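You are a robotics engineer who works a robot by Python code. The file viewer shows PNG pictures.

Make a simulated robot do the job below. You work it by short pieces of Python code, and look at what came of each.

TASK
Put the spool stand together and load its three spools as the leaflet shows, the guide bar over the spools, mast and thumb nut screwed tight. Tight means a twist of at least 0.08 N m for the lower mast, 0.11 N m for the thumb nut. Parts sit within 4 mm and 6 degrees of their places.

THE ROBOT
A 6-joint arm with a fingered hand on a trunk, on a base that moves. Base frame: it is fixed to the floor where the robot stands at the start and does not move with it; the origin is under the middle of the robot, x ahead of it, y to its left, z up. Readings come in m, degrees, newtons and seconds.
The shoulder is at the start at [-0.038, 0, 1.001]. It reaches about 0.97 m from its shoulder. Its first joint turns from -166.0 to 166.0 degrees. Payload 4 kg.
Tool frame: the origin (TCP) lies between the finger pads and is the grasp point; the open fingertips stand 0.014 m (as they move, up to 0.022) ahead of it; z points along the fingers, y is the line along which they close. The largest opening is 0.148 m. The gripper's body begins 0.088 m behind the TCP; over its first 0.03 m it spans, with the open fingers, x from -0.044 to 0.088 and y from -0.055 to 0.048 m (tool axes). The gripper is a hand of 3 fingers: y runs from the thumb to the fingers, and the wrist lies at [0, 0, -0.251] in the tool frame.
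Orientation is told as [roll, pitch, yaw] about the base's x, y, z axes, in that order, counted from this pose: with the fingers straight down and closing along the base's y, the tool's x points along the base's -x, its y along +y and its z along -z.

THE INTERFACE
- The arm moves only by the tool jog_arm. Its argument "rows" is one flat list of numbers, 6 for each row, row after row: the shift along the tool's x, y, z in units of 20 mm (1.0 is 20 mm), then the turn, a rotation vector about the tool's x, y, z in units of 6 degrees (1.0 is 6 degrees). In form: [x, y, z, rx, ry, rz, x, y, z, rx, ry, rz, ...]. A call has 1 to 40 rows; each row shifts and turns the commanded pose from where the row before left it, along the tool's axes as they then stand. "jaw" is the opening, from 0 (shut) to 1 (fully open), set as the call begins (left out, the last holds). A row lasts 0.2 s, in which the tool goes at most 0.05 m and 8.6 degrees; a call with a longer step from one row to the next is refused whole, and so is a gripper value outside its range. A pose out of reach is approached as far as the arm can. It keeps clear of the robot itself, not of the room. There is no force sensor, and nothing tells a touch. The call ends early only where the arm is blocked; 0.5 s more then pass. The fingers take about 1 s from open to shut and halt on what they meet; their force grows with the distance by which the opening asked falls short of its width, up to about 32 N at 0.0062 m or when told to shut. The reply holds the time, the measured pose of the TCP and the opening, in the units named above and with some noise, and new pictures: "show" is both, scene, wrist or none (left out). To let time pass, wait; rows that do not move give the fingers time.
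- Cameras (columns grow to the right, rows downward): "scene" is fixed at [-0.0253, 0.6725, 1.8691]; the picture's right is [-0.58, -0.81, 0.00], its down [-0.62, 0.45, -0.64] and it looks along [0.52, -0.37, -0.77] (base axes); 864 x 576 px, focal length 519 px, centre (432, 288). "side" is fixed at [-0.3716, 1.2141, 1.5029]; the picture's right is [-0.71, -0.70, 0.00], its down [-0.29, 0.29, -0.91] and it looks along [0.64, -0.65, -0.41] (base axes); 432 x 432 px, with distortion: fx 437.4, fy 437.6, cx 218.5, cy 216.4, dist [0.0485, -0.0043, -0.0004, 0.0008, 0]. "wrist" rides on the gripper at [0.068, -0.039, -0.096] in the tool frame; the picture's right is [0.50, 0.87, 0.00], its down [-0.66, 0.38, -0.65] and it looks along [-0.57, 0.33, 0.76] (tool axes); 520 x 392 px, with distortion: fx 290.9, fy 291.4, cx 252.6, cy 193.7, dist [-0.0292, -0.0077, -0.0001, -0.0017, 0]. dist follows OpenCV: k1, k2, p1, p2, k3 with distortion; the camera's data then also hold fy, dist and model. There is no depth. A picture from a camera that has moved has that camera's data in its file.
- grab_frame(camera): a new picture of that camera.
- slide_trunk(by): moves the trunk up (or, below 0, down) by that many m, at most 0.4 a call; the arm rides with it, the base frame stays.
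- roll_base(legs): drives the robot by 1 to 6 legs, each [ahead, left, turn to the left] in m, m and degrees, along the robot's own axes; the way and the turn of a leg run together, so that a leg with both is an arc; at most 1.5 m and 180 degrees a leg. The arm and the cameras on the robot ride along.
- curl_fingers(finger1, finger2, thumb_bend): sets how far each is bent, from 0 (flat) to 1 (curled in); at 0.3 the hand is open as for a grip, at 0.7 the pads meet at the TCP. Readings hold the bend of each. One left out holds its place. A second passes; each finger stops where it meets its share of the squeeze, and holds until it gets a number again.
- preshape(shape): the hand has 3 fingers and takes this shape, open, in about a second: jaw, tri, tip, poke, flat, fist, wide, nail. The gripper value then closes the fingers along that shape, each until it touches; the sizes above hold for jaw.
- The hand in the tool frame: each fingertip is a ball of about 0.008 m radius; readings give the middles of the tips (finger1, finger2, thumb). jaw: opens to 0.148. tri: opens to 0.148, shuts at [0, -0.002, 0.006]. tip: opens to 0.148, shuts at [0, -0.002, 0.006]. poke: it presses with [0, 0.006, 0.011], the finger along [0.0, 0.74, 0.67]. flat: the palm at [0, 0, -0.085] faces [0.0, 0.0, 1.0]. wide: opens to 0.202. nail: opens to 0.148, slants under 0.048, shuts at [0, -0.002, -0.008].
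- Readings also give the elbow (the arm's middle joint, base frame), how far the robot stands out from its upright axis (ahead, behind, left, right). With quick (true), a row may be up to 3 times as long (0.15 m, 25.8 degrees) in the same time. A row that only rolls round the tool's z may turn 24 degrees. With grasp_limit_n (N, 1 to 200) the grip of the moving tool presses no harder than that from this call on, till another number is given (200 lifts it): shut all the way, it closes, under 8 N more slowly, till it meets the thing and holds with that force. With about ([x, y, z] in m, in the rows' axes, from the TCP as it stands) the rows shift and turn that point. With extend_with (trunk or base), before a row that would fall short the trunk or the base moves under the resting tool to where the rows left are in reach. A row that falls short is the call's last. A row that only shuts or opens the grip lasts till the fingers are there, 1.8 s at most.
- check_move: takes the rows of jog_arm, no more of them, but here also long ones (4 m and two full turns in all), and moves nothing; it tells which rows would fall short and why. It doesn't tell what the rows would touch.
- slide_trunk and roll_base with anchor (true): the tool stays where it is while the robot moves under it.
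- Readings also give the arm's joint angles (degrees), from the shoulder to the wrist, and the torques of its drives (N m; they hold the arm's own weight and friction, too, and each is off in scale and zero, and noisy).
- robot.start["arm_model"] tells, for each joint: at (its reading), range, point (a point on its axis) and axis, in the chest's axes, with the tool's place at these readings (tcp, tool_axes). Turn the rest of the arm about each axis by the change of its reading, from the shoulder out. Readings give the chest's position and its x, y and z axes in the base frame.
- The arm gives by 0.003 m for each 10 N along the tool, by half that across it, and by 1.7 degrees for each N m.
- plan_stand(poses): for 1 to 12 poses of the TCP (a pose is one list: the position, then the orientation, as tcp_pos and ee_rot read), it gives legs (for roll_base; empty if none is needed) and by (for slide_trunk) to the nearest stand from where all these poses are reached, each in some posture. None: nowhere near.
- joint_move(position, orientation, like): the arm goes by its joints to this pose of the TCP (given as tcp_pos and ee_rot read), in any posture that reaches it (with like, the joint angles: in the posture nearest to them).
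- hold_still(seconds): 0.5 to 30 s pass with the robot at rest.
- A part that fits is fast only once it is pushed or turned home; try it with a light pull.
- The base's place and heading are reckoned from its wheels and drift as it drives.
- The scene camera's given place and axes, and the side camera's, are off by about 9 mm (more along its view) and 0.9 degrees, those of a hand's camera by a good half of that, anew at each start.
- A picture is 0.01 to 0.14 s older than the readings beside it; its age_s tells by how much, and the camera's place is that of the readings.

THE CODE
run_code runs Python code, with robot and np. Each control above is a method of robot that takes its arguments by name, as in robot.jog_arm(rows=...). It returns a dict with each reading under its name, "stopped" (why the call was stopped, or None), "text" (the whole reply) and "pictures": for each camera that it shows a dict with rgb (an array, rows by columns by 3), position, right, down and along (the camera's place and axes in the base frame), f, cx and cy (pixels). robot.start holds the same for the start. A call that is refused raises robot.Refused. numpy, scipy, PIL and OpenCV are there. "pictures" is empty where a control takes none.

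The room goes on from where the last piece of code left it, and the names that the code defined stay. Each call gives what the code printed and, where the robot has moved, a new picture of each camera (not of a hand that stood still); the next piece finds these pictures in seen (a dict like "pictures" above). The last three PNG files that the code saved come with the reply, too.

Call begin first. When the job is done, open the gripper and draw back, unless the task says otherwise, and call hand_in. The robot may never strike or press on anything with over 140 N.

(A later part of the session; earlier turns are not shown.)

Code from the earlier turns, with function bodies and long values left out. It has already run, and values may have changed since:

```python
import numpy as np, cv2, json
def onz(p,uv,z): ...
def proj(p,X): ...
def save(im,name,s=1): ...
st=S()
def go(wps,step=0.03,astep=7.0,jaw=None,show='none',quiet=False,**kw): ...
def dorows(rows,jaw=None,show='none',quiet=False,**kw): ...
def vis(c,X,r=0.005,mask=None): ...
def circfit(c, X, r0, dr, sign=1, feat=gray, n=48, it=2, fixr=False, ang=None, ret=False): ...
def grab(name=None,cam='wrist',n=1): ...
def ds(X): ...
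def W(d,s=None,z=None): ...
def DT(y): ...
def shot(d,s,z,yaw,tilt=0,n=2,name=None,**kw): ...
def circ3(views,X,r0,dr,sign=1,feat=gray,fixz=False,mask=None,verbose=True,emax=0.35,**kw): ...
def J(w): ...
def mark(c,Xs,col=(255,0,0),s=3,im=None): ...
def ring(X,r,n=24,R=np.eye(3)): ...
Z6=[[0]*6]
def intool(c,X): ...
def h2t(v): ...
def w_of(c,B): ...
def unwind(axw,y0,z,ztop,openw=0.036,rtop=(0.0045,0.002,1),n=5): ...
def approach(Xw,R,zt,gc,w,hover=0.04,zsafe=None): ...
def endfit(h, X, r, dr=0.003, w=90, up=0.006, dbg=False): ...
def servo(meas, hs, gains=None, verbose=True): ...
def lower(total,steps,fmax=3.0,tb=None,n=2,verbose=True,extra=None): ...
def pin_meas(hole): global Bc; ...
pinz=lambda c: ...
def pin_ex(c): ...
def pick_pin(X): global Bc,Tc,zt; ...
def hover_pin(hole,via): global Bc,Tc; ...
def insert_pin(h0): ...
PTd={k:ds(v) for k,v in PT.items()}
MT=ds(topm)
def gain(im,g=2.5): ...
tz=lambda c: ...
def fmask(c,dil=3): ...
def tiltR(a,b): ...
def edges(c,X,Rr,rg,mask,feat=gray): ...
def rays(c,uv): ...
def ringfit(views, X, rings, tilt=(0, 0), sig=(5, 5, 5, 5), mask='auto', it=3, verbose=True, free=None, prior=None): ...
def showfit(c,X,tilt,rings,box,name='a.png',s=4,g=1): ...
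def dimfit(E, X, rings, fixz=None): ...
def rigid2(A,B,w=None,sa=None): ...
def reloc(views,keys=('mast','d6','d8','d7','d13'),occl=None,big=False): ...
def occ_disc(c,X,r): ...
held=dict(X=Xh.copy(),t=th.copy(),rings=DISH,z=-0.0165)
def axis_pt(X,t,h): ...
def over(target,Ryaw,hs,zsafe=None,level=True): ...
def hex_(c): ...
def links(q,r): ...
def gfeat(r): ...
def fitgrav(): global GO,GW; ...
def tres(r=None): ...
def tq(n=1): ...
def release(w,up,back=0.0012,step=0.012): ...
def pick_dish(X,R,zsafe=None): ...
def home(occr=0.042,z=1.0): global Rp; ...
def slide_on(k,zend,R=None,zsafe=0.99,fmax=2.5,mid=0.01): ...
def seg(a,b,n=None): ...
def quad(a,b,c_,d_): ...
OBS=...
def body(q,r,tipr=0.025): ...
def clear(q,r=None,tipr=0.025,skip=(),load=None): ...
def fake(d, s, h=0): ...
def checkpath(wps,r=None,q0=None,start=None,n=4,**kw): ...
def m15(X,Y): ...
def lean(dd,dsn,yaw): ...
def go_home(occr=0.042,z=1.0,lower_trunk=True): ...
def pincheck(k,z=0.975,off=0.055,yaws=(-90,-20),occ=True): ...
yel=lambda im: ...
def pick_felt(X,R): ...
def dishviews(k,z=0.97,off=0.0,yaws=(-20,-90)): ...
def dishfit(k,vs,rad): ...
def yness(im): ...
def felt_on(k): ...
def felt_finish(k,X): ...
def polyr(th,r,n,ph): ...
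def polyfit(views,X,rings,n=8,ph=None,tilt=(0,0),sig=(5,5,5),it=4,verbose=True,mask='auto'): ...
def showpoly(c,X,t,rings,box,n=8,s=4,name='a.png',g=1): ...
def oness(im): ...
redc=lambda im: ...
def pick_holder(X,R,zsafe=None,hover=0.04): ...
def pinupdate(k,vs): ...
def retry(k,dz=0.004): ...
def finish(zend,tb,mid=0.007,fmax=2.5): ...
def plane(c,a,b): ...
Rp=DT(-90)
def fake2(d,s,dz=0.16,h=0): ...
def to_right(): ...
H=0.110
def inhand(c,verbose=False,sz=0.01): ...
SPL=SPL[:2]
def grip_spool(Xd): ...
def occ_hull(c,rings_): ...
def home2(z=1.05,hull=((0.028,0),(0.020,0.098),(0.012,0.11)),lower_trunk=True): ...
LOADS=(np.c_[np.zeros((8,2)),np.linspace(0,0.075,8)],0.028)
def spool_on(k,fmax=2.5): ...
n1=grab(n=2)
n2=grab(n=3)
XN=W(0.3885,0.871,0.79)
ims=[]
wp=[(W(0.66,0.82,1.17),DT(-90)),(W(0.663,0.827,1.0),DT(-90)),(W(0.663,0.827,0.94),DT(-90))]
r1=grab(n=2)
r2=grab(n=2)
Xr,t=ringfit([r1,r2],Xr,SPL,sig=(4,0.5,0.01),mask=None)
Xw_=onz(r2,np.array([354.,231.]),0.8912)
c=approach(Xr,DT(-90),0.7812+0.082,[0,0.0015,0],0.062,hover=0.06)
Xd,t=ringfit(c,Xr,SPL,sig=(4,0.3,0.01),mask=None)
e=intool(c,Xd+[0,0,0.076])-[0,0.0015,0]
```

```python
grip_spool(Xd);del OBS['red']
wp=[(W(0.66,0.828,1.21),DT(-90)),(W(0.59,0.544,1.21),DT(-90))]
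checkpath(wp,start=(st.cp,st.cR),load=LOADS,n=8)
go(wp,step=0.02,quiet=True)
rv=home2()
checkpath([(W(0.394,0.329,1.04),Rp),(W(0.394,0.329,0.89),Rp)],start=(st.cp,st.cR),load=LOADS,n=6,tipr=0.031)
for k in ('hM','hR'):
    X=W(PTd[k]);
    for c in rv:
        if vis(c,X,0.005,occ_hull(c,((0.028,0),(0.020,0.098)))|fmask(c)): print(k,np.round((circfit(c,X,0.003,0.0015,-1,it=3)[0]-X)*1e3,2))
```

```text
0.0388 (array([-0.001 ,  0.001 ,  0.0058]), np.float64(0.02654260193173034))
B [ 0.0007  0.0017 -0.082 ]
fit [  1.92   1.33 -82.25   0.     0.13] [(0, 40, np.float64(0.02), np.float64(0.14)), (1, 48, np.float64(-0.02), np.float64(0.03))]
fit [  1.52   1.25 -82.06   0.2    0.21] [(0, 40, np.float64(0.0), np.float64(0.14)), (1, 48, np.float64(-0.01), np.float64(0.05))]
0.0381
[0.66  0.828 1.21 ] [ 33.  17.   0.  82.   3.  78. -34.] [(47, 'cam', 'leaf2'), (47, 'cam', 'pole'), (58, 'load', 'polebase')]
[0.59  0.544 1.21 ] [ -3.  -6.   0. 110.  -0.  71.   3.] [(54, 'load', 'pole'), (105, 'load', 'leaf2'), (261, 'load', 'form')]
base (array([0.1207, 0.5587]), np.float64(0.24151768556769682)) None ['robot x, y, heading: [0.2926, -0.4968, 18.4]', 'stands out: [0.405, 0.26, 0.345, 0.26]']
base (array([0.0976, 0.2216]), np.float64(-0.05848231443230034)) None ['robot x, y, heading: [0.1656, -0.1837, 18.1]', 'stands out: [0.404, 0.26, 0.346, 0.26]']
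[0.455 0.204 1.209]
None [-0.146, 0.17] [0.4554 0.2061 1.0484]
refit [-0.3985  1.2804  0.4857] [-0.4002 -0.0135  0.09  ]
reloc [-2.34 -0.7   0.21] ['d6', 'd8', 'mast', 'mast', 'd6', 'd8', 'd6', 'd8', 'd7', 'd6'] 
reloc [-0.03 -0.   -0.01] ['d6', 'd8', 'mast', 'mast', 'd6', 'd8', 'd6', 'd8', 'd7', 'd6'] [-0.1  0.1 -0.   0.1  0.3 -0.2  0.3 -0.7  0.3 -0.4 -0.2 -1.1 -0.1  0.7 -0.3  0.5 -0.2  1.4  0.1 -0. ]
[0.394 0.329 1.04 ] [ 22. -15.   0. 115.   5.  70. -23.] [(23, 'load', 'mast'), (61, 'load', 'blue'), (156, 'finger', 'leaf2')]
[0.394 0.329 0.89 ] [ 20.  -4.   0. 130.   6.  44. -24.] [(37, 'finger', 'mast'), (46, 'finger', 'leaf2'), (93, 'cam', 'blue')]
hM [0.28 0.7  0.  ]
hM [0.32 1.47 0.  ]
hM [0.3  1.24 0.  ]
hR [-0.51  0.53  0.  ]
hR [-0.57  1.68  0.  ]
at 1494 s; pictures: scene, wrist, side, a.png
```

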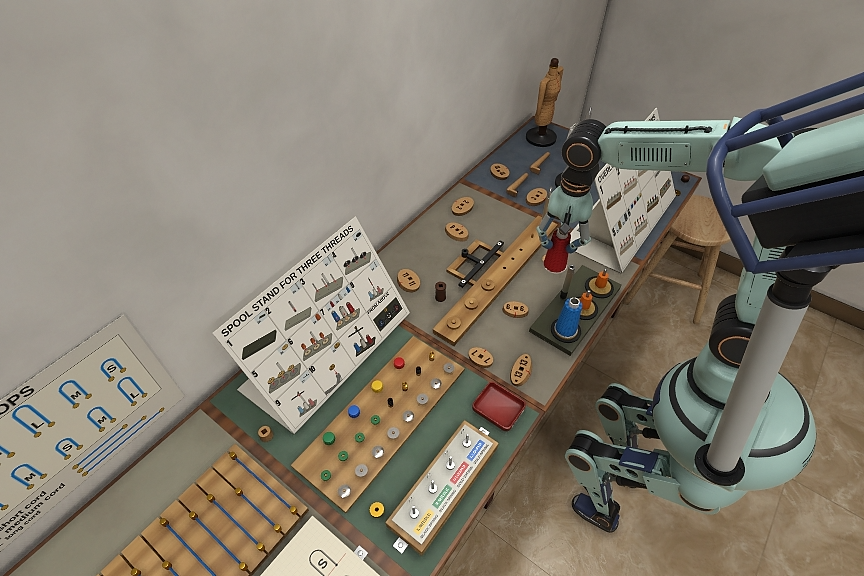

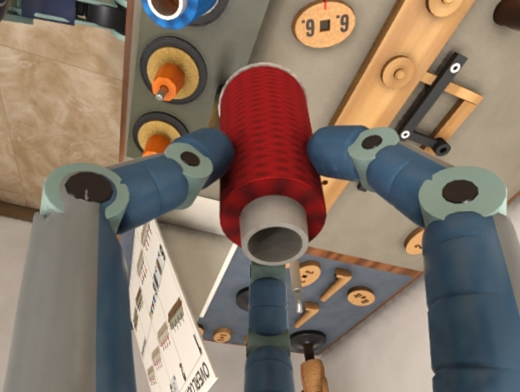

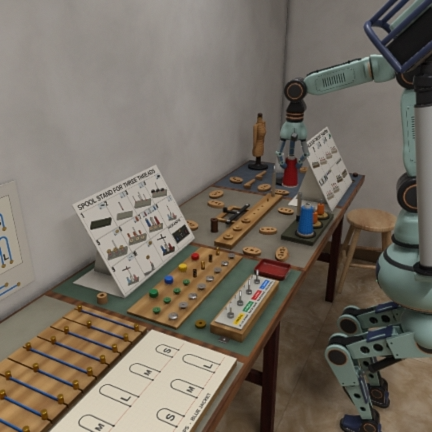

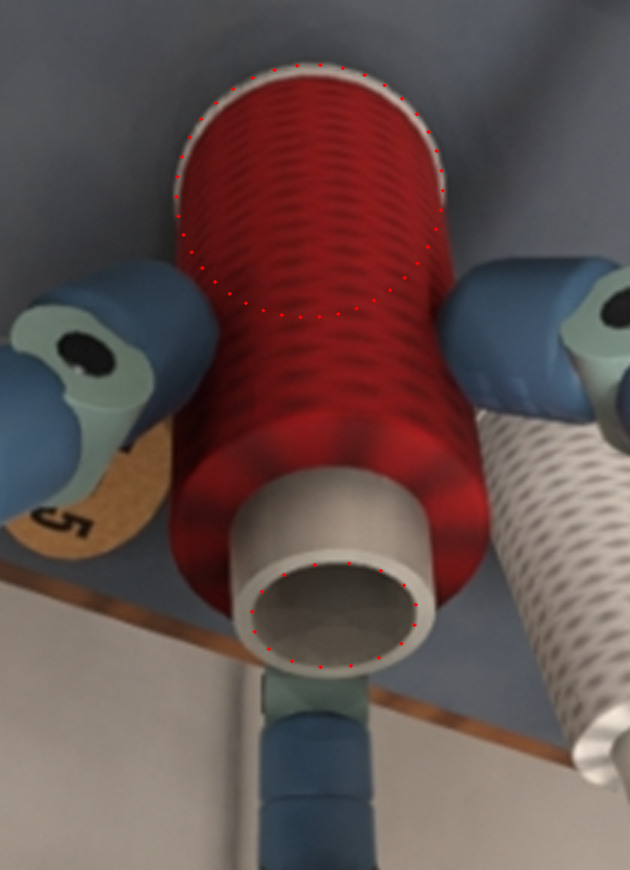

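```python
def spool_on(k,fmax=2.5,off=(0,0.0005,0)):
    T=W(PTd[k])+np.array(off)
    c,Bw,Tw=over(T,Rp,[0.010,0.004,0.0],zsafe=1.05)
    ex=lambda c:'z %.4f %s\n'%(w_of(c,inhand(c)[0])[2],np.round((w_of(c,held['X'])-T)[:2]*1e3,1))
    hit,c,tb=lower(0,[0.009,0.009]+[0.0027]*3+[0.006]*5+[0.002]*10,fmax=fmax,extra=ex)
    return hit,c,tb
hit,c,tb=spool_on('hR')
```

```text
fit [  1.85   1.44 -82.    -0.47   0.59] [(0, 39, np.float64(0.02), np.float64(0.26)), (1, 48, np.float64(-0.02), np.float64(0.04))]
fit [  2.2    1.42 -82.    -0.56   0.57] [(0, 40, np.float64(0.02), np.float64(0.26)), (1, 48, np.float64(-0.05), np.float64(0.04))]
diff [  0.66  -0.37 -11.76] | diff [ -1.02   0.6  -10.46] | diff [-0.15 -0.7  -3.33] | final diff [ 0.79 -0.3   0.17]
9.0/8.3 [-0.3  0.3 -0.5] z 0.8641 [-0.1 -0.3]
 | 18.0/17.4 [-0.6  0.7 -0.3] z 0.8550 [ 0.4 -0.8]
 | 20.7/20.0 [-0.9  0.2  0.2] z 0.8524 [0.4 0.1]
 | 23.4/23.0 [-0.5  0.2 -0.1] z 0.8494 [0.7 0.7]
 | 26.1/25.4 [-1.1  0.2 -0.4] z 0.8470 [0.3 0.5]
 | 32.1/31.6 [-0.1  0.2 -0.9] z 0.8408 [0.1 0.2]
 | 38.1/37.1 [-0.8 -0.5  0.2] z 0.8353 [ 0.7 -0.1]
 | 44.1/43.1 [-0.9  1.2 -0.4] z 0.8293 [ 0.5 -0. ]
 | 50.1/49.4 [ 0.1  0.1 -0.7] z 0.8230 [0.8 0.2]
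 | 56.1/55.1 [-1.3 -0.1  0.1] z 0.8173 [1.2 0.4]
 | 58.1/57.1 [-0.8  0.2 -0.4] z 0.8153 [1.6 0.5]
 | 60.1/59.2 [0.5 0.4 0.1] z 0.8132 [ 1.1 -0.4]
 | 62.1/62.1 [-0.7 -0.3 -0.2] z 0.8102 [ 1.5 -0.5]
 | 64.1/63.6 [-1.1  0.7 -0.5] z 0.8088 [0.7 0.1]
 | 66.1/64.6 [-1.   0.8 -3.4] z 0.8078 [0.8 0.2]
 | CONTACT
at 1523 s; pictures: scene, wrist, side
```

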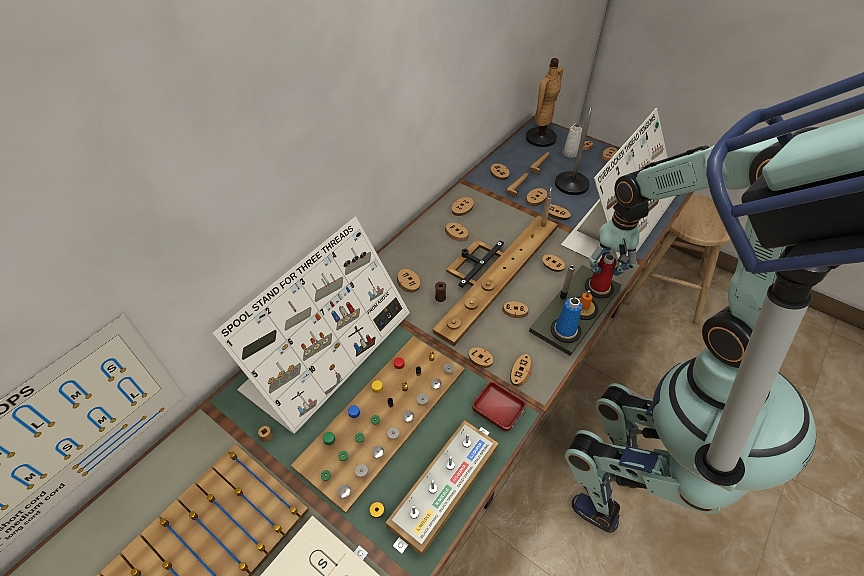

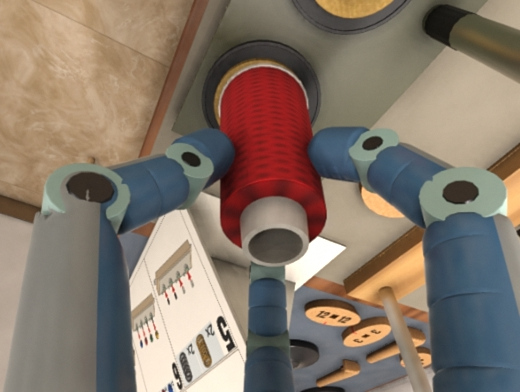

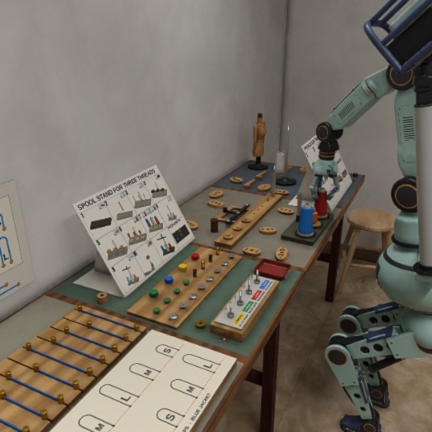

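```python
release(0.060,1.03,back=0.002)
OBS['red']=(np.c_[np.full(12,0.3945),np.full(12,0.329),np.linspace(0.82,0.905,12)],0.025)
to_right()
for yaw in (-75,-90,-105):
  for ln in (0,-4):
    R_=lean(ln,0,yaw)
    print(yaw,ln,end=' ');checkpath([(W(0.7645,0.862,0.863),R_)],start=(W(0.7645,0.862,1.21),R_),q0=[30,20,0,80,0,70,-60-yaw],skip=('white',),n=14,tipr=0.031)
```

```text
None [-0.306, 0.01] [0.448 0.209 1.19 ]
base (array([0.1239, 0.5617]), np.float64(0.34088016010464983)) None ['robot x, y, heading: [0.2958, -0.5003, 18.7]', 'stands out: [0.397, 0.26, 0.344, 0.26]']
base (array([0.2406, 0.558 ]), np.float64(0.44088016010465125)) None ['robot x, y, heading: [0.4054, -0.46, 18.8]', 'stands out: [0.397, 0.26, 0.344, 0.26]']
[0.585 0.544 1.19 ]
-75 0 [0.764 0.862 0.863] [ 30.  55.   0.  73.   3.  48. -47.] [(39, 'palm', 'form'), (55, 'cam', 'pole'), (70, 'palm', 'formhead')]
-75 -4 [0.764 0.862 0.863] [ 30.  53.   0.  78.   7.  42. -50.] [(45, 'finger', 'form'), (54, 'cam', 'pole'), (76, 'palm', 'formhead')]
-90 0 [0.764 0.862 0.863] [ 30.  55.   0.  73.   3.  48. -32.] [(39, 'palm', 'form'), (45, 'cam', 'pole'), (70, 'palm', 'formhead')]
-90 -4 [0.764 0.862 0.863] [ 30.  53.   0.  78.   7.  42. -35.] [(42, 'cam', 'pole'), (54, 'palm', 'form'), (76, 'palm', 'formhead')]
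-105 0 [0.764 0.862 0.863] [ 30.  55.   0.  73.   3.  48. -17.] [(39, 'palm', 'form'), (52, 'cam', 'pole'), (70, 'palm', 'formhead')]
-105 -4 [0.764 0.862 0.863] [ 30.  53.   0.  78.   7.  42. -20.] [(46, 'cam', 'pole'), (47, 'palm', 'form'), (78, 'palm', 'formhead')]
at 1538 s; pictures: scene, wrist, side
```

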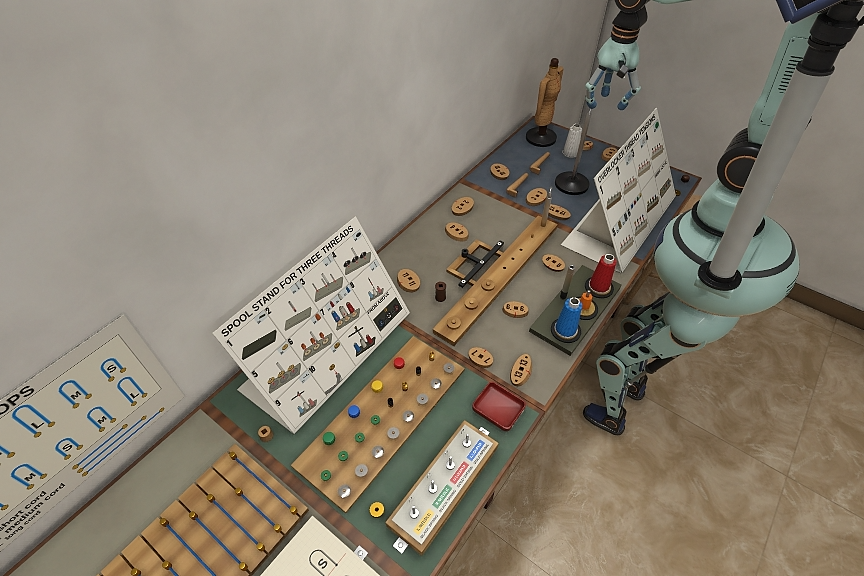

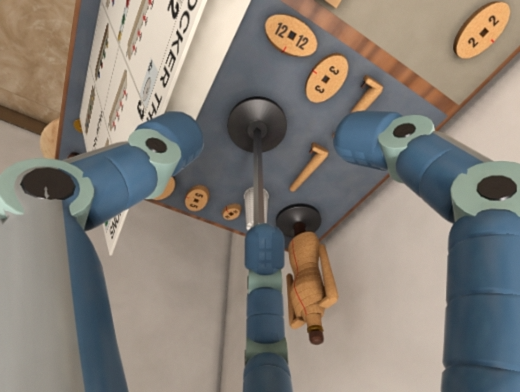

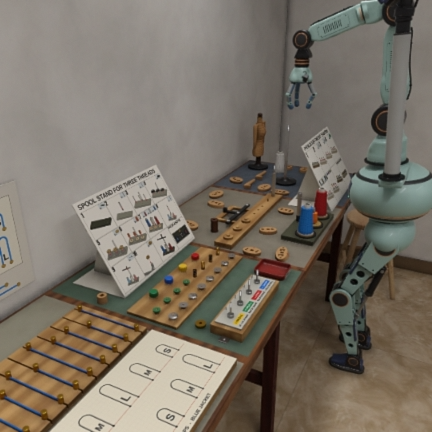

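```python
Rw=DT(-85)
wp=[(W(0.745,0.86,1.19),Rw),(W(0.755,0.862,1.0),Rw),(W(0.76,0.862,0.94),Rw)]
checkpath(wp,start=(st.cp,st.cR),n=8,tipr=0.031)
go(wp[:2],step=0.025,quiet=True);w1=grab(n=2);go(wp[2:],step=0.015,quiet=True);w2=grab(n=2)
Xw_=W(0.7645,0.862,0.7812);print(proj(w2,Xw_+[0,0,0.11]))
Xw_,t=ringfit([w1,w2],Xw_,[(0.0278,0.001,('near',60),-1,0.004),(0.0095,H,'all',1,0.003)],sig=(4,0.5,0.01),mask=None,it=4);print(ds(Xw_))
showfit(w2,Xw_,t,SPL,(0,250,160,370),s=3);
```

```text
[0.745 0.86  1.19 ] [ 32.  33.   0.  58.   3.  85. -37.] [(108, 'finger', 'pole'), (148, 'finger', 'leaf2'), (280, 'wrist', 'wall')]
[0.755 0.862 1.   ] [ 31.  42.   0.  74.   3.  60. -37.] [(59, 'cam', 'pole'), (64, 'finger', 'form'), (84, 'palm', 'formhead')]
[0.76  0.862 0.94 ] [ 30.  47.   0.  75.   3.  54. -37.] [(31, 'finger', 'white'), (45, 'cam', 'pole'), (52, 'palm', 'form')]
[270.0829 134.0565]
fit [1000.3  -579.05  781.53   -0.     -0.  ] [(0, 40, np.float64(0.23), np.float64(0.11)), (1, 48, np.float64(-0.23), np.float64(0.23)), (0, 40, np.float64(-0.26), np.float64(0.16)), (1, 48, np.float64(-0.18), np.float64(0.17))]
[0.7677 0.8584 0.7815]
at 1544 s; pictures: scene, wrist, side, a.png
```

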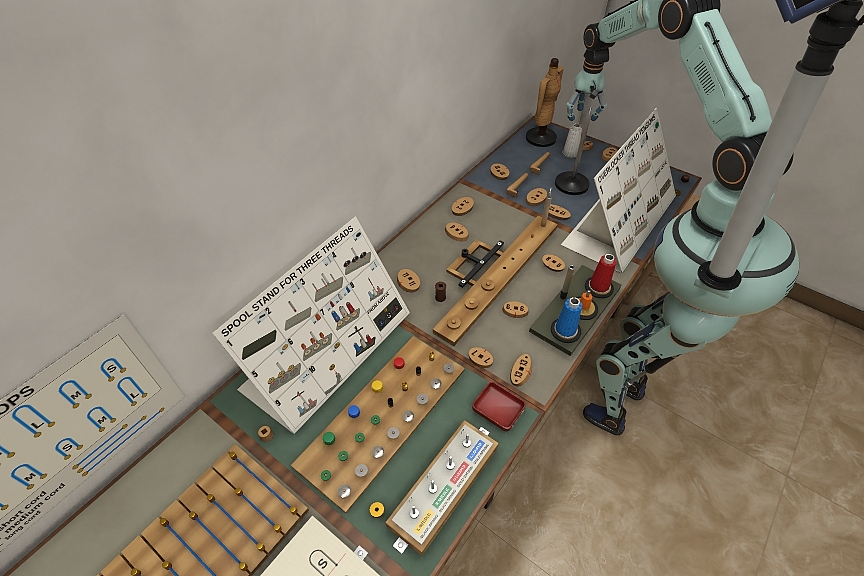

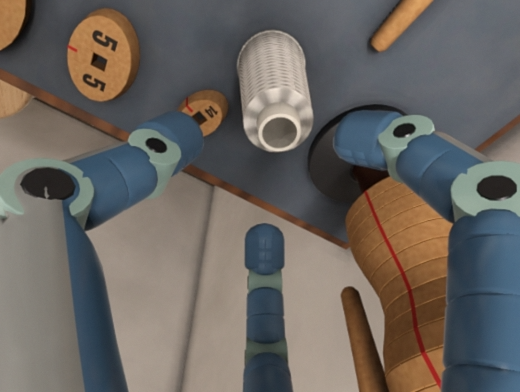

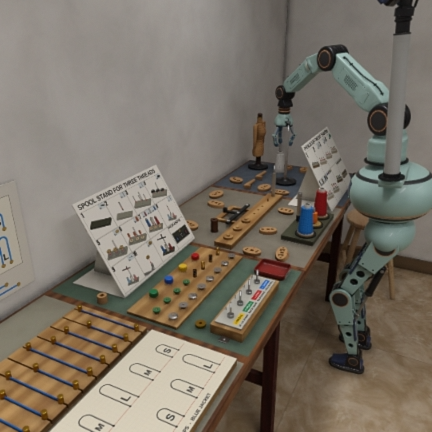

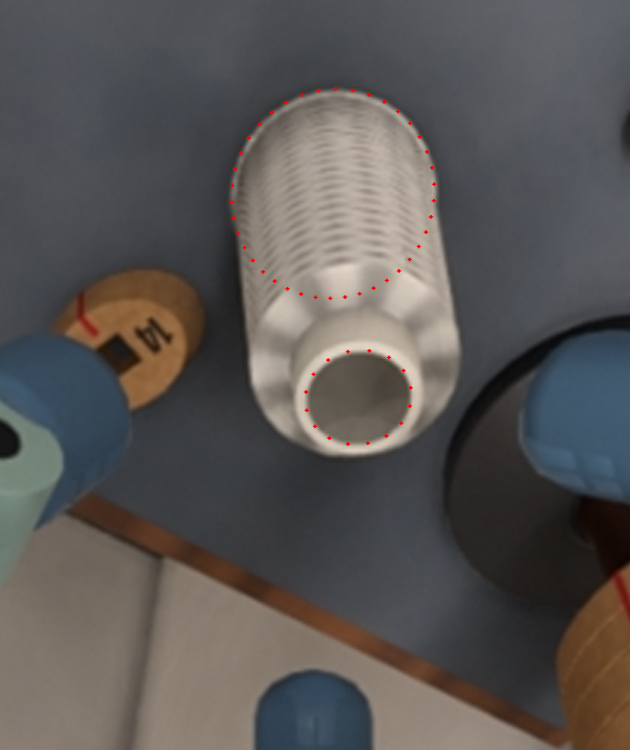

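```python
Xw_[2]=0.7812
c=approach(Xw_,Rw,0.7812+0.082,[0,0.0015,0],0.060,hover=0.06)
Xd,t=ringfit(c,Xw_,SPL,sig=(4,0.3,0.01),mask=None);e=intool(c,Xd+[0,0,0.076])-[0,0.0015,0];print('in tool',e*1e3)
if np.linalg.norm(e[:2])>0.001: go((st.cp+st.cR@np.r_[e[:2],0],st.cR),quiet=True)
if np.linalg.norm(e[:2])<0.004: grip_spool(Xd)
```

```text
approach err [ 0.19  0.24 -0.65]
fit [ 999.76 -579.54  780.5     0.     -0.  ] [(0, 40, np.float64(0.02), np.float64(0.11)), (1, 48, np.float64(-0.07), np.float64(0.04))]
in tool [-0.394  -0.969   6.0585]
0.0385 (array([-0.0001,  0.0002,  0.0056]), np.float64(0.02603282385601498))
B [ 0.0001  0.0011 -0.0829]
fit [  0.19   0.32 -82.09   0.12   0.28] [(0, 40, np.float64(0.01), np.float64(0.12)), (1, 48, np.float64(-0.0), np.float64(0.04))]
fit [ -0.2    0.06 -82.06   0.32   0.45] [(0, 40, np.float64(0.0), np.float64(0.07)), (1, 48, np.float64(-0.01), np.float64(0.04))]
0.0385
at 1552 s; pictures: scene, wrist, side, a.png
```

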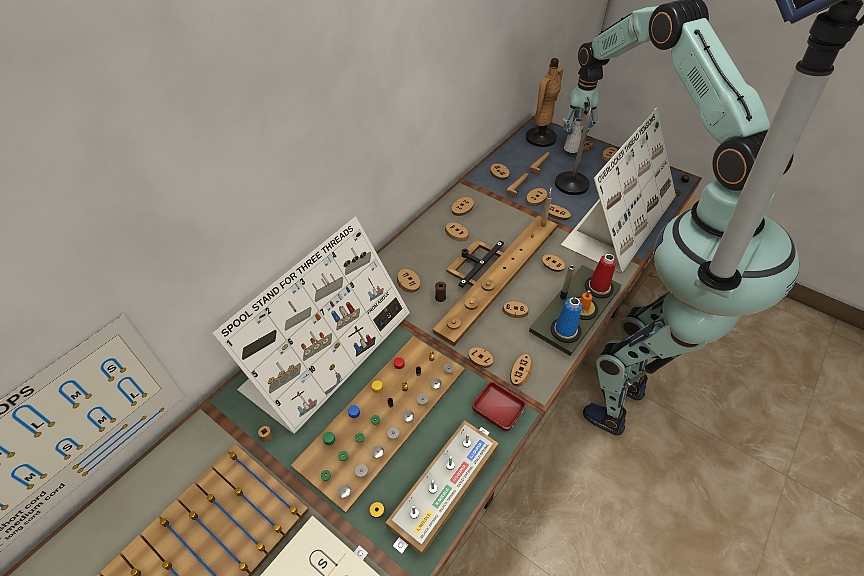

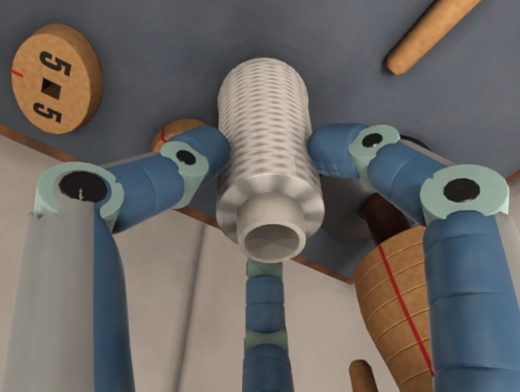

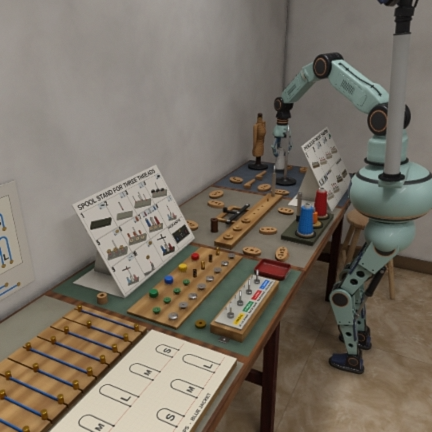

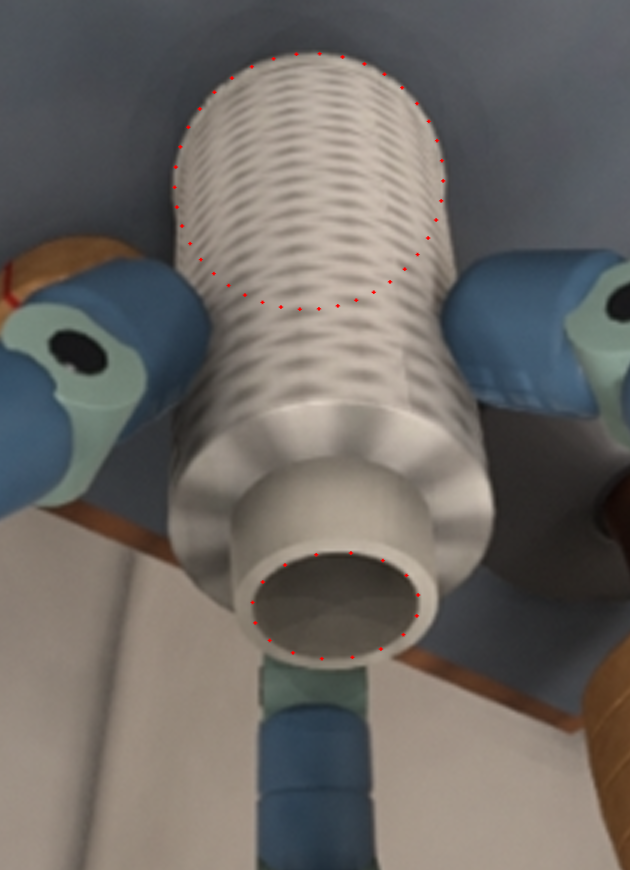

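```python
del OBS['white']
wp=[(W(0.755,0.858,1.0),Rw),(W(0.74,0.85,1.21),Rw),(W(0.59,0.544,1.22),DT(-90))]
checkpath(wp,start=(st.cp,st.cR),load=LOADS,n=8)
go(wp,step=0.02,quiet=True)
rv=home2()
checkpath([(W(0.394,0.237,1.05),Rp),(W(0.394,0.237,0.89),Rp)],start=(st.cp,st.cR),load=LOADS,n=6,tipr=0.031)
for k in ('hM',):
    X=W(PTd[k]);
    for c in rv:
        if vis(c,X,0.005,occ_hull(c,((0.028,0),(0.020,0.098)))|fmask(c)): print(k,np.round((circfit(c,X,0.003,0.0015,-1,it=3)[0]-X)*1e3,2))
```

```text
[0.755 0.858 1.   ] [ 30.  41.   0.  75.   3.  59. -36.] [(40, 'palm', 'form'), (44, 'cam', 'pole'), (56, 'load', 'formbase')]
[0.74 0.85 1.21] [ 31.  30.   0.  59.   3.  86. -36.] [(72, 'cam', 'pole'), (73, 'load', 'form'), (92, 'finger', 'formhead')]
[0.59  0.544 1.22 ] [ -2.  -7.   0. 109.  -0.  73.   2.] [(46, 'load', 'pole'), (133, 'load', 'leaf2'), (251, 'load', 'formarmL')]
base (array([0.1134, 0.555 ]), np.float64(0.34088016010464983)) None ['robot x, y, heading: [0.2837, -0.4972, 18.7]', 'stands out: [0.401, 0.26, 0.344, 0.26]']
base (array([0.1063, 0.2194]), np.float64(0.5408801601046491)) None ['robot x, y, heading: [0.1713, -0.1809, 18.9]', 'stands out: [0.401, 0.26, 0.345, 0.26]']
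[0.454 0.209 1.22 ]
None [-0.146, 0.171] [0.456  0.2098 1.0615]
refit [-1.7266 -0.3807 -0.5799] [-0.2847  0.0395 -0.0525]
reloc [0.52 1.07 0.01] ['d6', 'd8', 'mast', 'mast', 'd6', 'd6', 'd8', 'd7', 'd6'] 
reloc [-0. -0.  0.] ['d6', 'd8', 'mast', 'mast', 'd6', 'd6', 'd8', 'd7', 'd6'] [ 0.3 -0.4 -0.  -0.7 -0.1  0.1  0.3 -0.4  0.5  0.  -0.4  0.4 -0.3  0.2 -0.6  1.1  0.1 -0.1]
[0.394 0.237 1.05 ] [  4. -19.   0. 116.   1.  71.  -3.] [(36, 'load', 'mast'), (45, 'load', 'blue'), (95, 'load', 'red')]
[0.394 0.237 0.89 ] [  3.  -7.   0. 133.   1.  43.  -3.] [(18, 'finger', 'red'), (19, 'finger', 'blue'), (24, 'load', 'mast')]
hM [0.66 0.51 0.  ]
hM [0.23 0.93 0.  ]
hM [0.67 1.18 0.  ]
at 1577 s; pictures: scene, wrist, side
```

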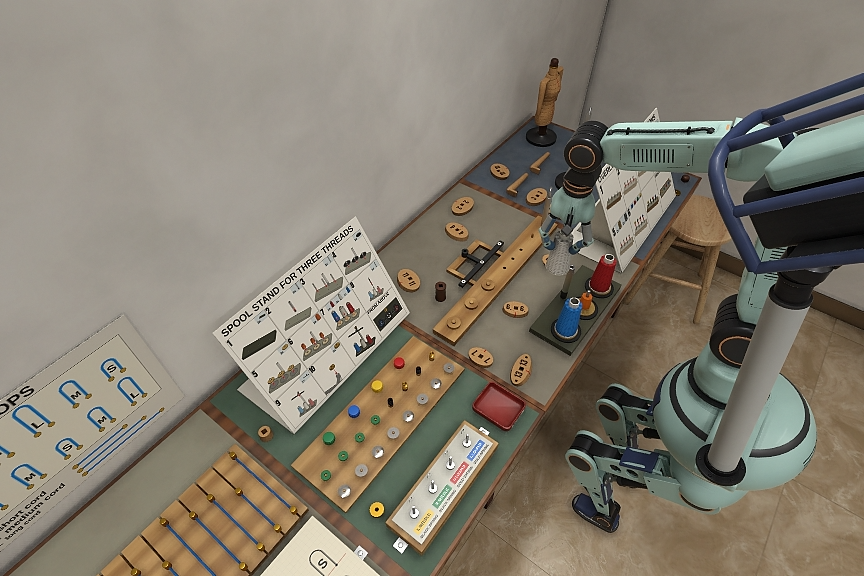

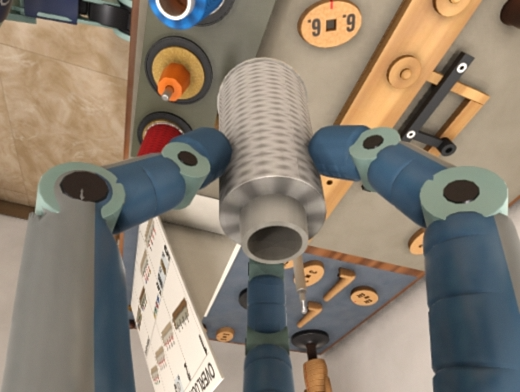

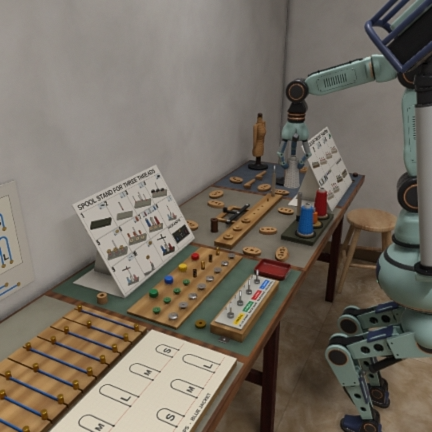

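```python
held['z']=-0.0823
Xk=held['X'].copy();tk=held['t'].copy();print(Xk,tk)
_inhand=inhand
def inhand(c,verbose=False,sz=0.01):
    held['X']=Xk.copy();held['t']=tk.copy();X,t=_inhand(c,verbose,sz)
    if np.linalg.norm((X-Xk)[:2])>0.0015 or np.linalg.norm(t-tk)>1.5: held['X']=Xk.copy();held['t']=tk.copy();print('(kept)',end='')
    return held['X'],held['t']
try: hit,c,tb=spool_on('hM',off=(0.0003,0.0006,0))
finally: inhand=_inhand
```

```text
[-0.0002  0.0001 -0.0821] [0.3176 0.4476]
fit [ -0.1   -0.63 -82.3    0.43   1.57] [(0, 40, np.float64(0.01), np.float64(0.63)), (1, 48, np.float64(0.01), np.float64(0.05))]
fit [ -0.16  -0.46 -82.3    0.45   1.44] [(0, 40, np.float64(0.01), np.float64(0.27)), (1, 48, np.float64(0.01), np.float64(0.05))]
diff [  0.58  -0.82 -11.83] | diff [ -0.06  -0.97 -10.73] | diff [-0.18  0.65 -3.43] | final diff [-0.2   0.76 -0.7 ]
9.0/9.3 [-0.3 -0.5  0.5] z 0.8640 [1.1 0.2]
 | 18.0/18.3 [-0.1 -0.1 -0.5] z 0.8550 [ 1.7 -1.1]
 | 20.7/20.9 [-0.4  0.1 -0.7] z 0.8524 [ 0.8 -0.6]
 | 23.4/23.7 [ 0.  -0.6 -1. ] z 0.8496 [ 1.4 -1.5]
 | 26.1/25.7 [ 0.3 -0.2 -0.9] z 0.8476 [ 1.5 -0.6]
 | 32.1/31.7 [-0.8 -0.8 -0.1] z 0.8416 [ 1.2 -1.3]
 | 38.1/38.0 [-1.2 -0.9  0.1] z 0.8353 [ 1.2 -1.2]
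 | 44.1/43.9 [-0.2  0.2  0.2] z 0.8294 [ 1.7 -1.2]
 | 50.1/48.9 [-0.6 -0.4 -0.1] z 0.8245 [ 1.  -1.6]
 | 56.1/56.2 [-1.1  0.1 -0.2] z 0.8172 [ 0.6 -1.4]
 | 58.1/58.0 [ 0.4 -0.2 -0.9] z 0.8154 [ 0.9 -1.8]
 | 60.1/60.3 [-0.5 -0.4 -0.5] z 0.8130 [ 1.3 -1.2]
 | 62.1/62.5 [-1.  -0.5 -0.5] z 0.8108 [-0.3 -0.8]
 | 64.1/64.4 [-0.8  0.2  0.4] z 0.8089 [ 0.1 -1.4]
 | 66.1/65.4 [-0.9 -0.1 -2.3] z 0.8079 [ 0.  -0.8]
 | (kept)68.1/65.8 [-0.8 -0.2 -7. ] z 0.8077 [ 1.1 -0.1]
 | CONTACT
at 1608 s; pictures: scene, wrist, side
```

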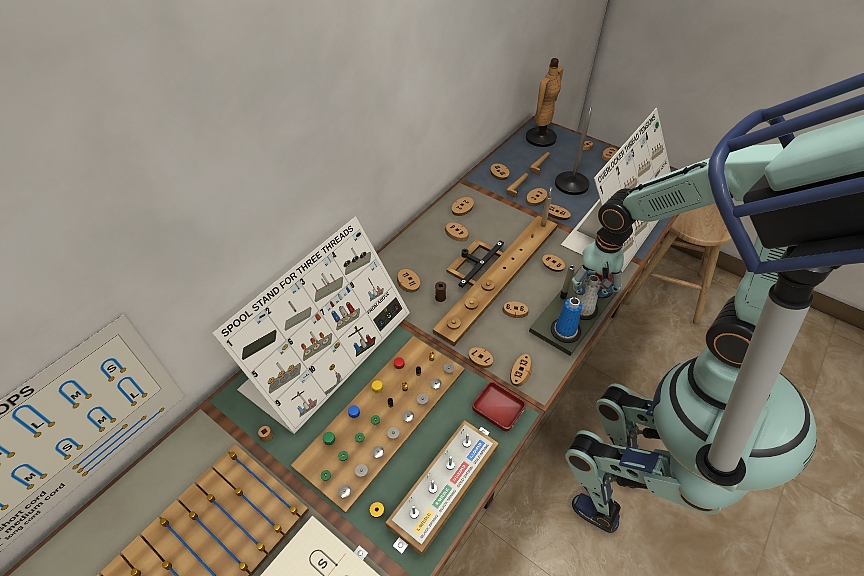

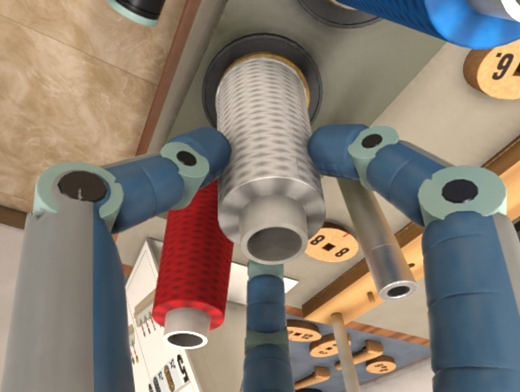

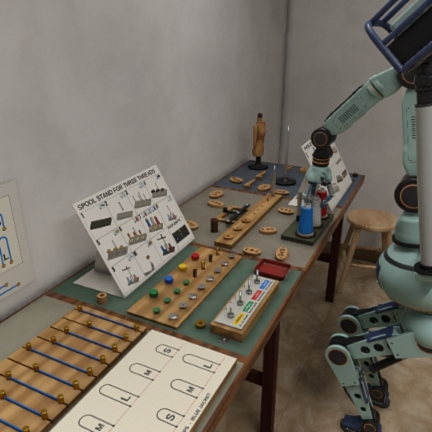

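```python
release(0.056,1.02,back=0.003)
OBS['white']=(np.c_[np.full(12,0.394),np.full(12,0.237),np.linspace(0.82,0.905,12)],0.025)
o=[shot(0.41,0.237,1.02,-30),shot(0.40,0.237,0.975,-30),shot(0.42,0.19,0.99,-60),shot(0.42,0.28,0.99,0)]
ST={}
for k in ('hL','hM','hR'):
    X,r=circ3(o,W(PTd[k][0],PTd[k][1],0.9177),0.0095,0.002,1,mask=None);ST[k]=ds(X);print(k,np.round((ST[k]-PTd[k])*1e3,1))
X,r=circ3(o,W(MT),0.0045,0.002,1);print('mast',ds(X),MT)
save(cv2.resize(o[1]['rgb'][::-1,::-1],None,fx=2,fy=2,interpolation=cv2.INTER_CUBIC),'a.png')
```

```text
circ [0.3967 0.1444 0.9182] r [9.2  9.11 9.26] res [0.67 0.59 0.16]
hL [ 1.1 -0.5 45.6]
circ [0.3941 0.2374 0.9187] r [9.28 9.26 9.21 9.23] res [0.89 0.45 0.27 0.38]
hM [ 0.3  0.4 46.1]
circ [0.3954 0.3271 0.9214] r [9.1  9.13] res [0.35 0.35]
hR [ 0.9 -1.8 48.9]
circ [0.4541 0.2369 0.9209] r [4.43 4.36 4.32 4.36] res [0.94 0.4  0.4  0.35]
mast [0.4541 0.2369 0.9209] [0.4539 0.237  0.9212]
at 1619 s; pictures: scene, wrist, side, a.png
```

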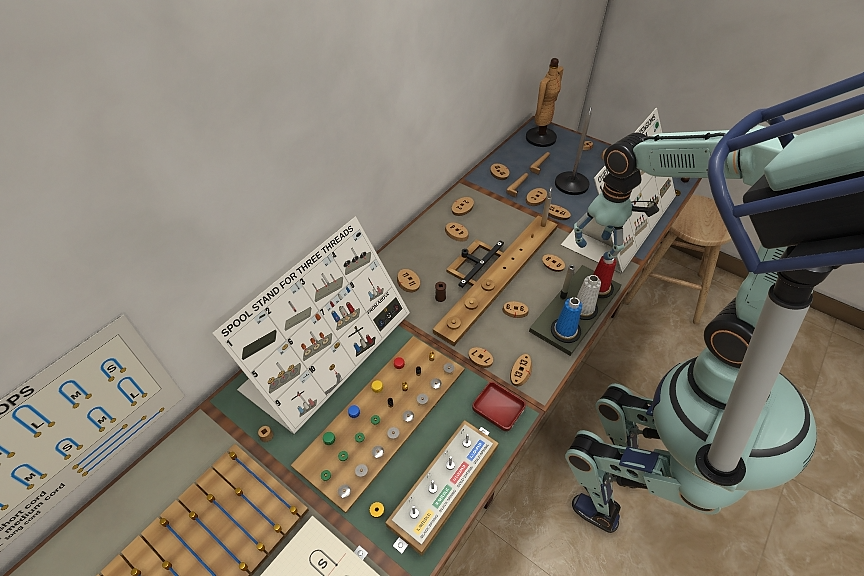

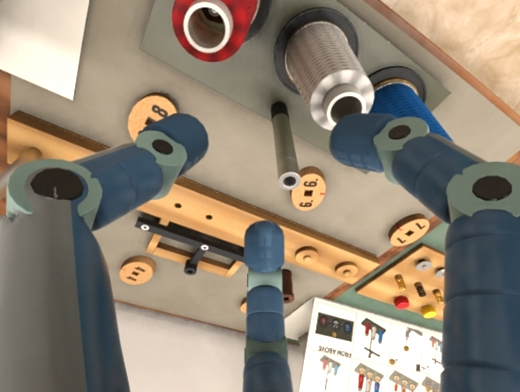

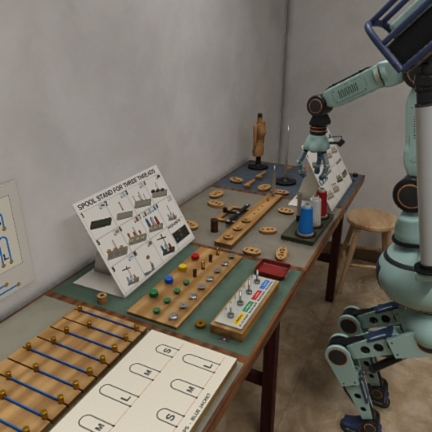

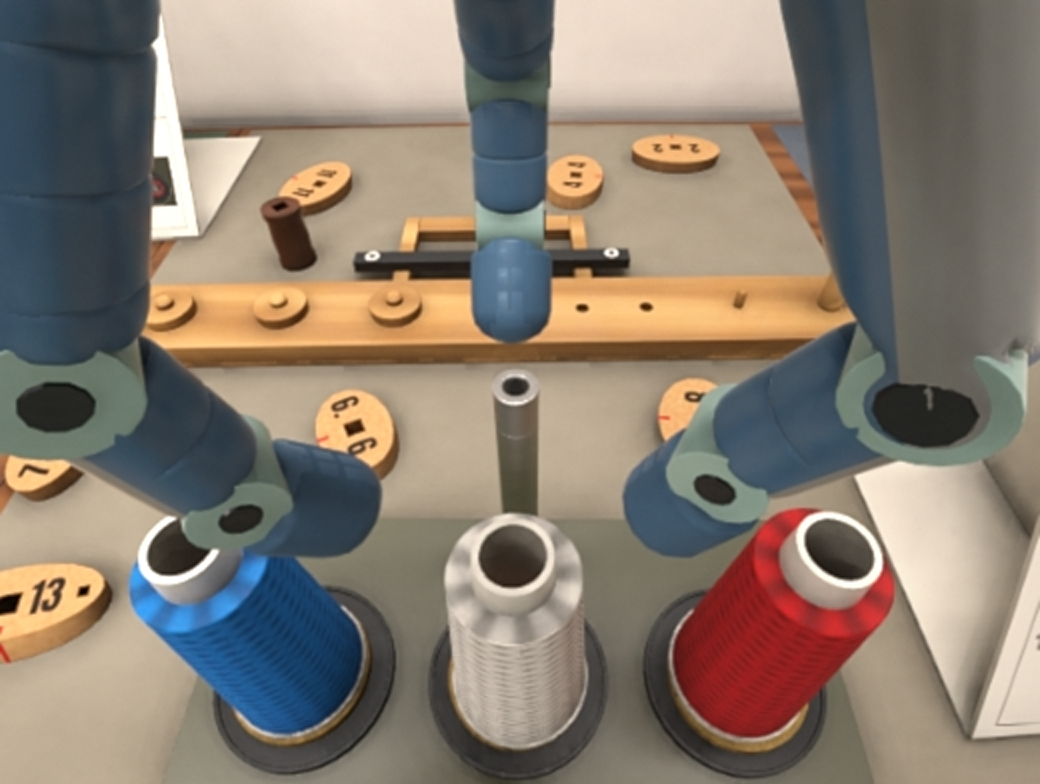

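```python
for yaw in (-30,-60,-90,-120,-150):
    print(yaw,end=' ');checkpath([(W(0.638,0.453,0.89),DT(yaw))],start=(W(0.638,0.453,1.02),DT(yaw)),q0=[20,20,0,80,0,70,-70-yaw],skip=('umast',),n=6,tipr=0.02)
```

```text
-30 [0.638 0.453 0.89 ] [ 24.  33.   0.  70.   5.  67. -85.] [(-19, 'cam', 'leaf2'), (182, 'cam', 'red'), (196, 'palm', 'pole')]
-60 [0.638 0.453 0.89 ] [ 24.  33.   0.  70.   5.  67. -55.] [(7, 'cam', 'leaf2'), (169, 'cam', 'red'), (196, 'cam', 'mast')]
-90 [0.638 0.453 0.89 ] [ 24.  33.   0.  70.   5.  67. -25.] [(51, 'finger', 'leaf2'), (190, 'finger', 'pole'), (217, 'upper', 'white')]
-120 [0.638 0.453 0.89 ] [24. 33.  0. 70.  5. 67.  5.] [(58, 'finger', 'leaf2'), (187, 'finger', 'pole'), (217, 'upper', 'white')]
-150 [0.638 0.453 0.89 ] [24. 33.  0. 70.  5. 67. 35.] [(59, 'palm', 'leaf2'), (196, 'palm', 'pole'), (205, 'finger', 'red')]
at 1619 s; pictures: none, as the robot has not moved
```

```python
dorows(Z6*3,jaw=J(0.045),quiet=True)
wp=[(W(0.50,0.27,1.03),DT(-90)),(W(0.63,0.36,1.02),DT(-100)),(W(0.635,0.40,0.98),DT(-110)),(W(0.638,0.44,0.975),DT(-100)),(W(0.65,0.44,0.975),DT(-170))]
checkpath(wp,start=(st.cp,st.cR),n=6)
go(wp[:3],quiet=True);u1=grab(n=2);go(wp[3:4],quiet=True);u2=grab(n=2);go(wp[4:],quiet=True);u3=grab(n=2)
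XU=W(0.638,0.453,0.907);ims=[]
for c in (u1,u2,u3):
    u,v=proj(c,XU-[0,0,0.03]).astype(int);print(u,v)
    u=np.clip(u,50,470);v=np.clip(v,85,307)
    ims.append(mark(c,np.vstack([XU,XU+[0,0,0.033],XU-[0,0,0.107]]),s=6)[(v-85)*6:(v+85)*6,(u-50)*6:(u+50)*6])
save(np.hstack(ims),'a.png')
```

```text
[0.5  0.27 1.03] [  8.  -2.   0. 100.   2.  70.  -8.] [(55, 'finger', 'white'), (59, 'finger', 'red'), (64, 'finger', 'mast')]
[0.63 0.36 1.02] [16. 22.  0. 67.  3. 80. -6.] [(77, 'finger', 'leaf2'), (136, 'finger', 'mast'), (136, 'finger', 'umast')]
[0.635 0.4   0.98 ] [19. 26.  0. 67.  4. 76.  0.] [(29, 'finger', 'umast'), (67, 'finger', 'leaf2'), (190, 'finger', 'red')]
[0.638 0.44  0.975] [ 23.  29.   0.  63.   5.  78. -13.] [(17, 'finger', 'umast'), (55, 'finger', 'leaf2'), (201, 'finger', 'red')]
[0.65  0.44  0.975] [23. 31.  0. 59.  4. 80. 57.] [(16, 'finger', 'umast'), (76, 'finger', 'leaf2'), (209, 'palm', 'pole')]
251 155
253 109
264 117
at 1628 s; pictures: scene, wrist, side, a.png
```

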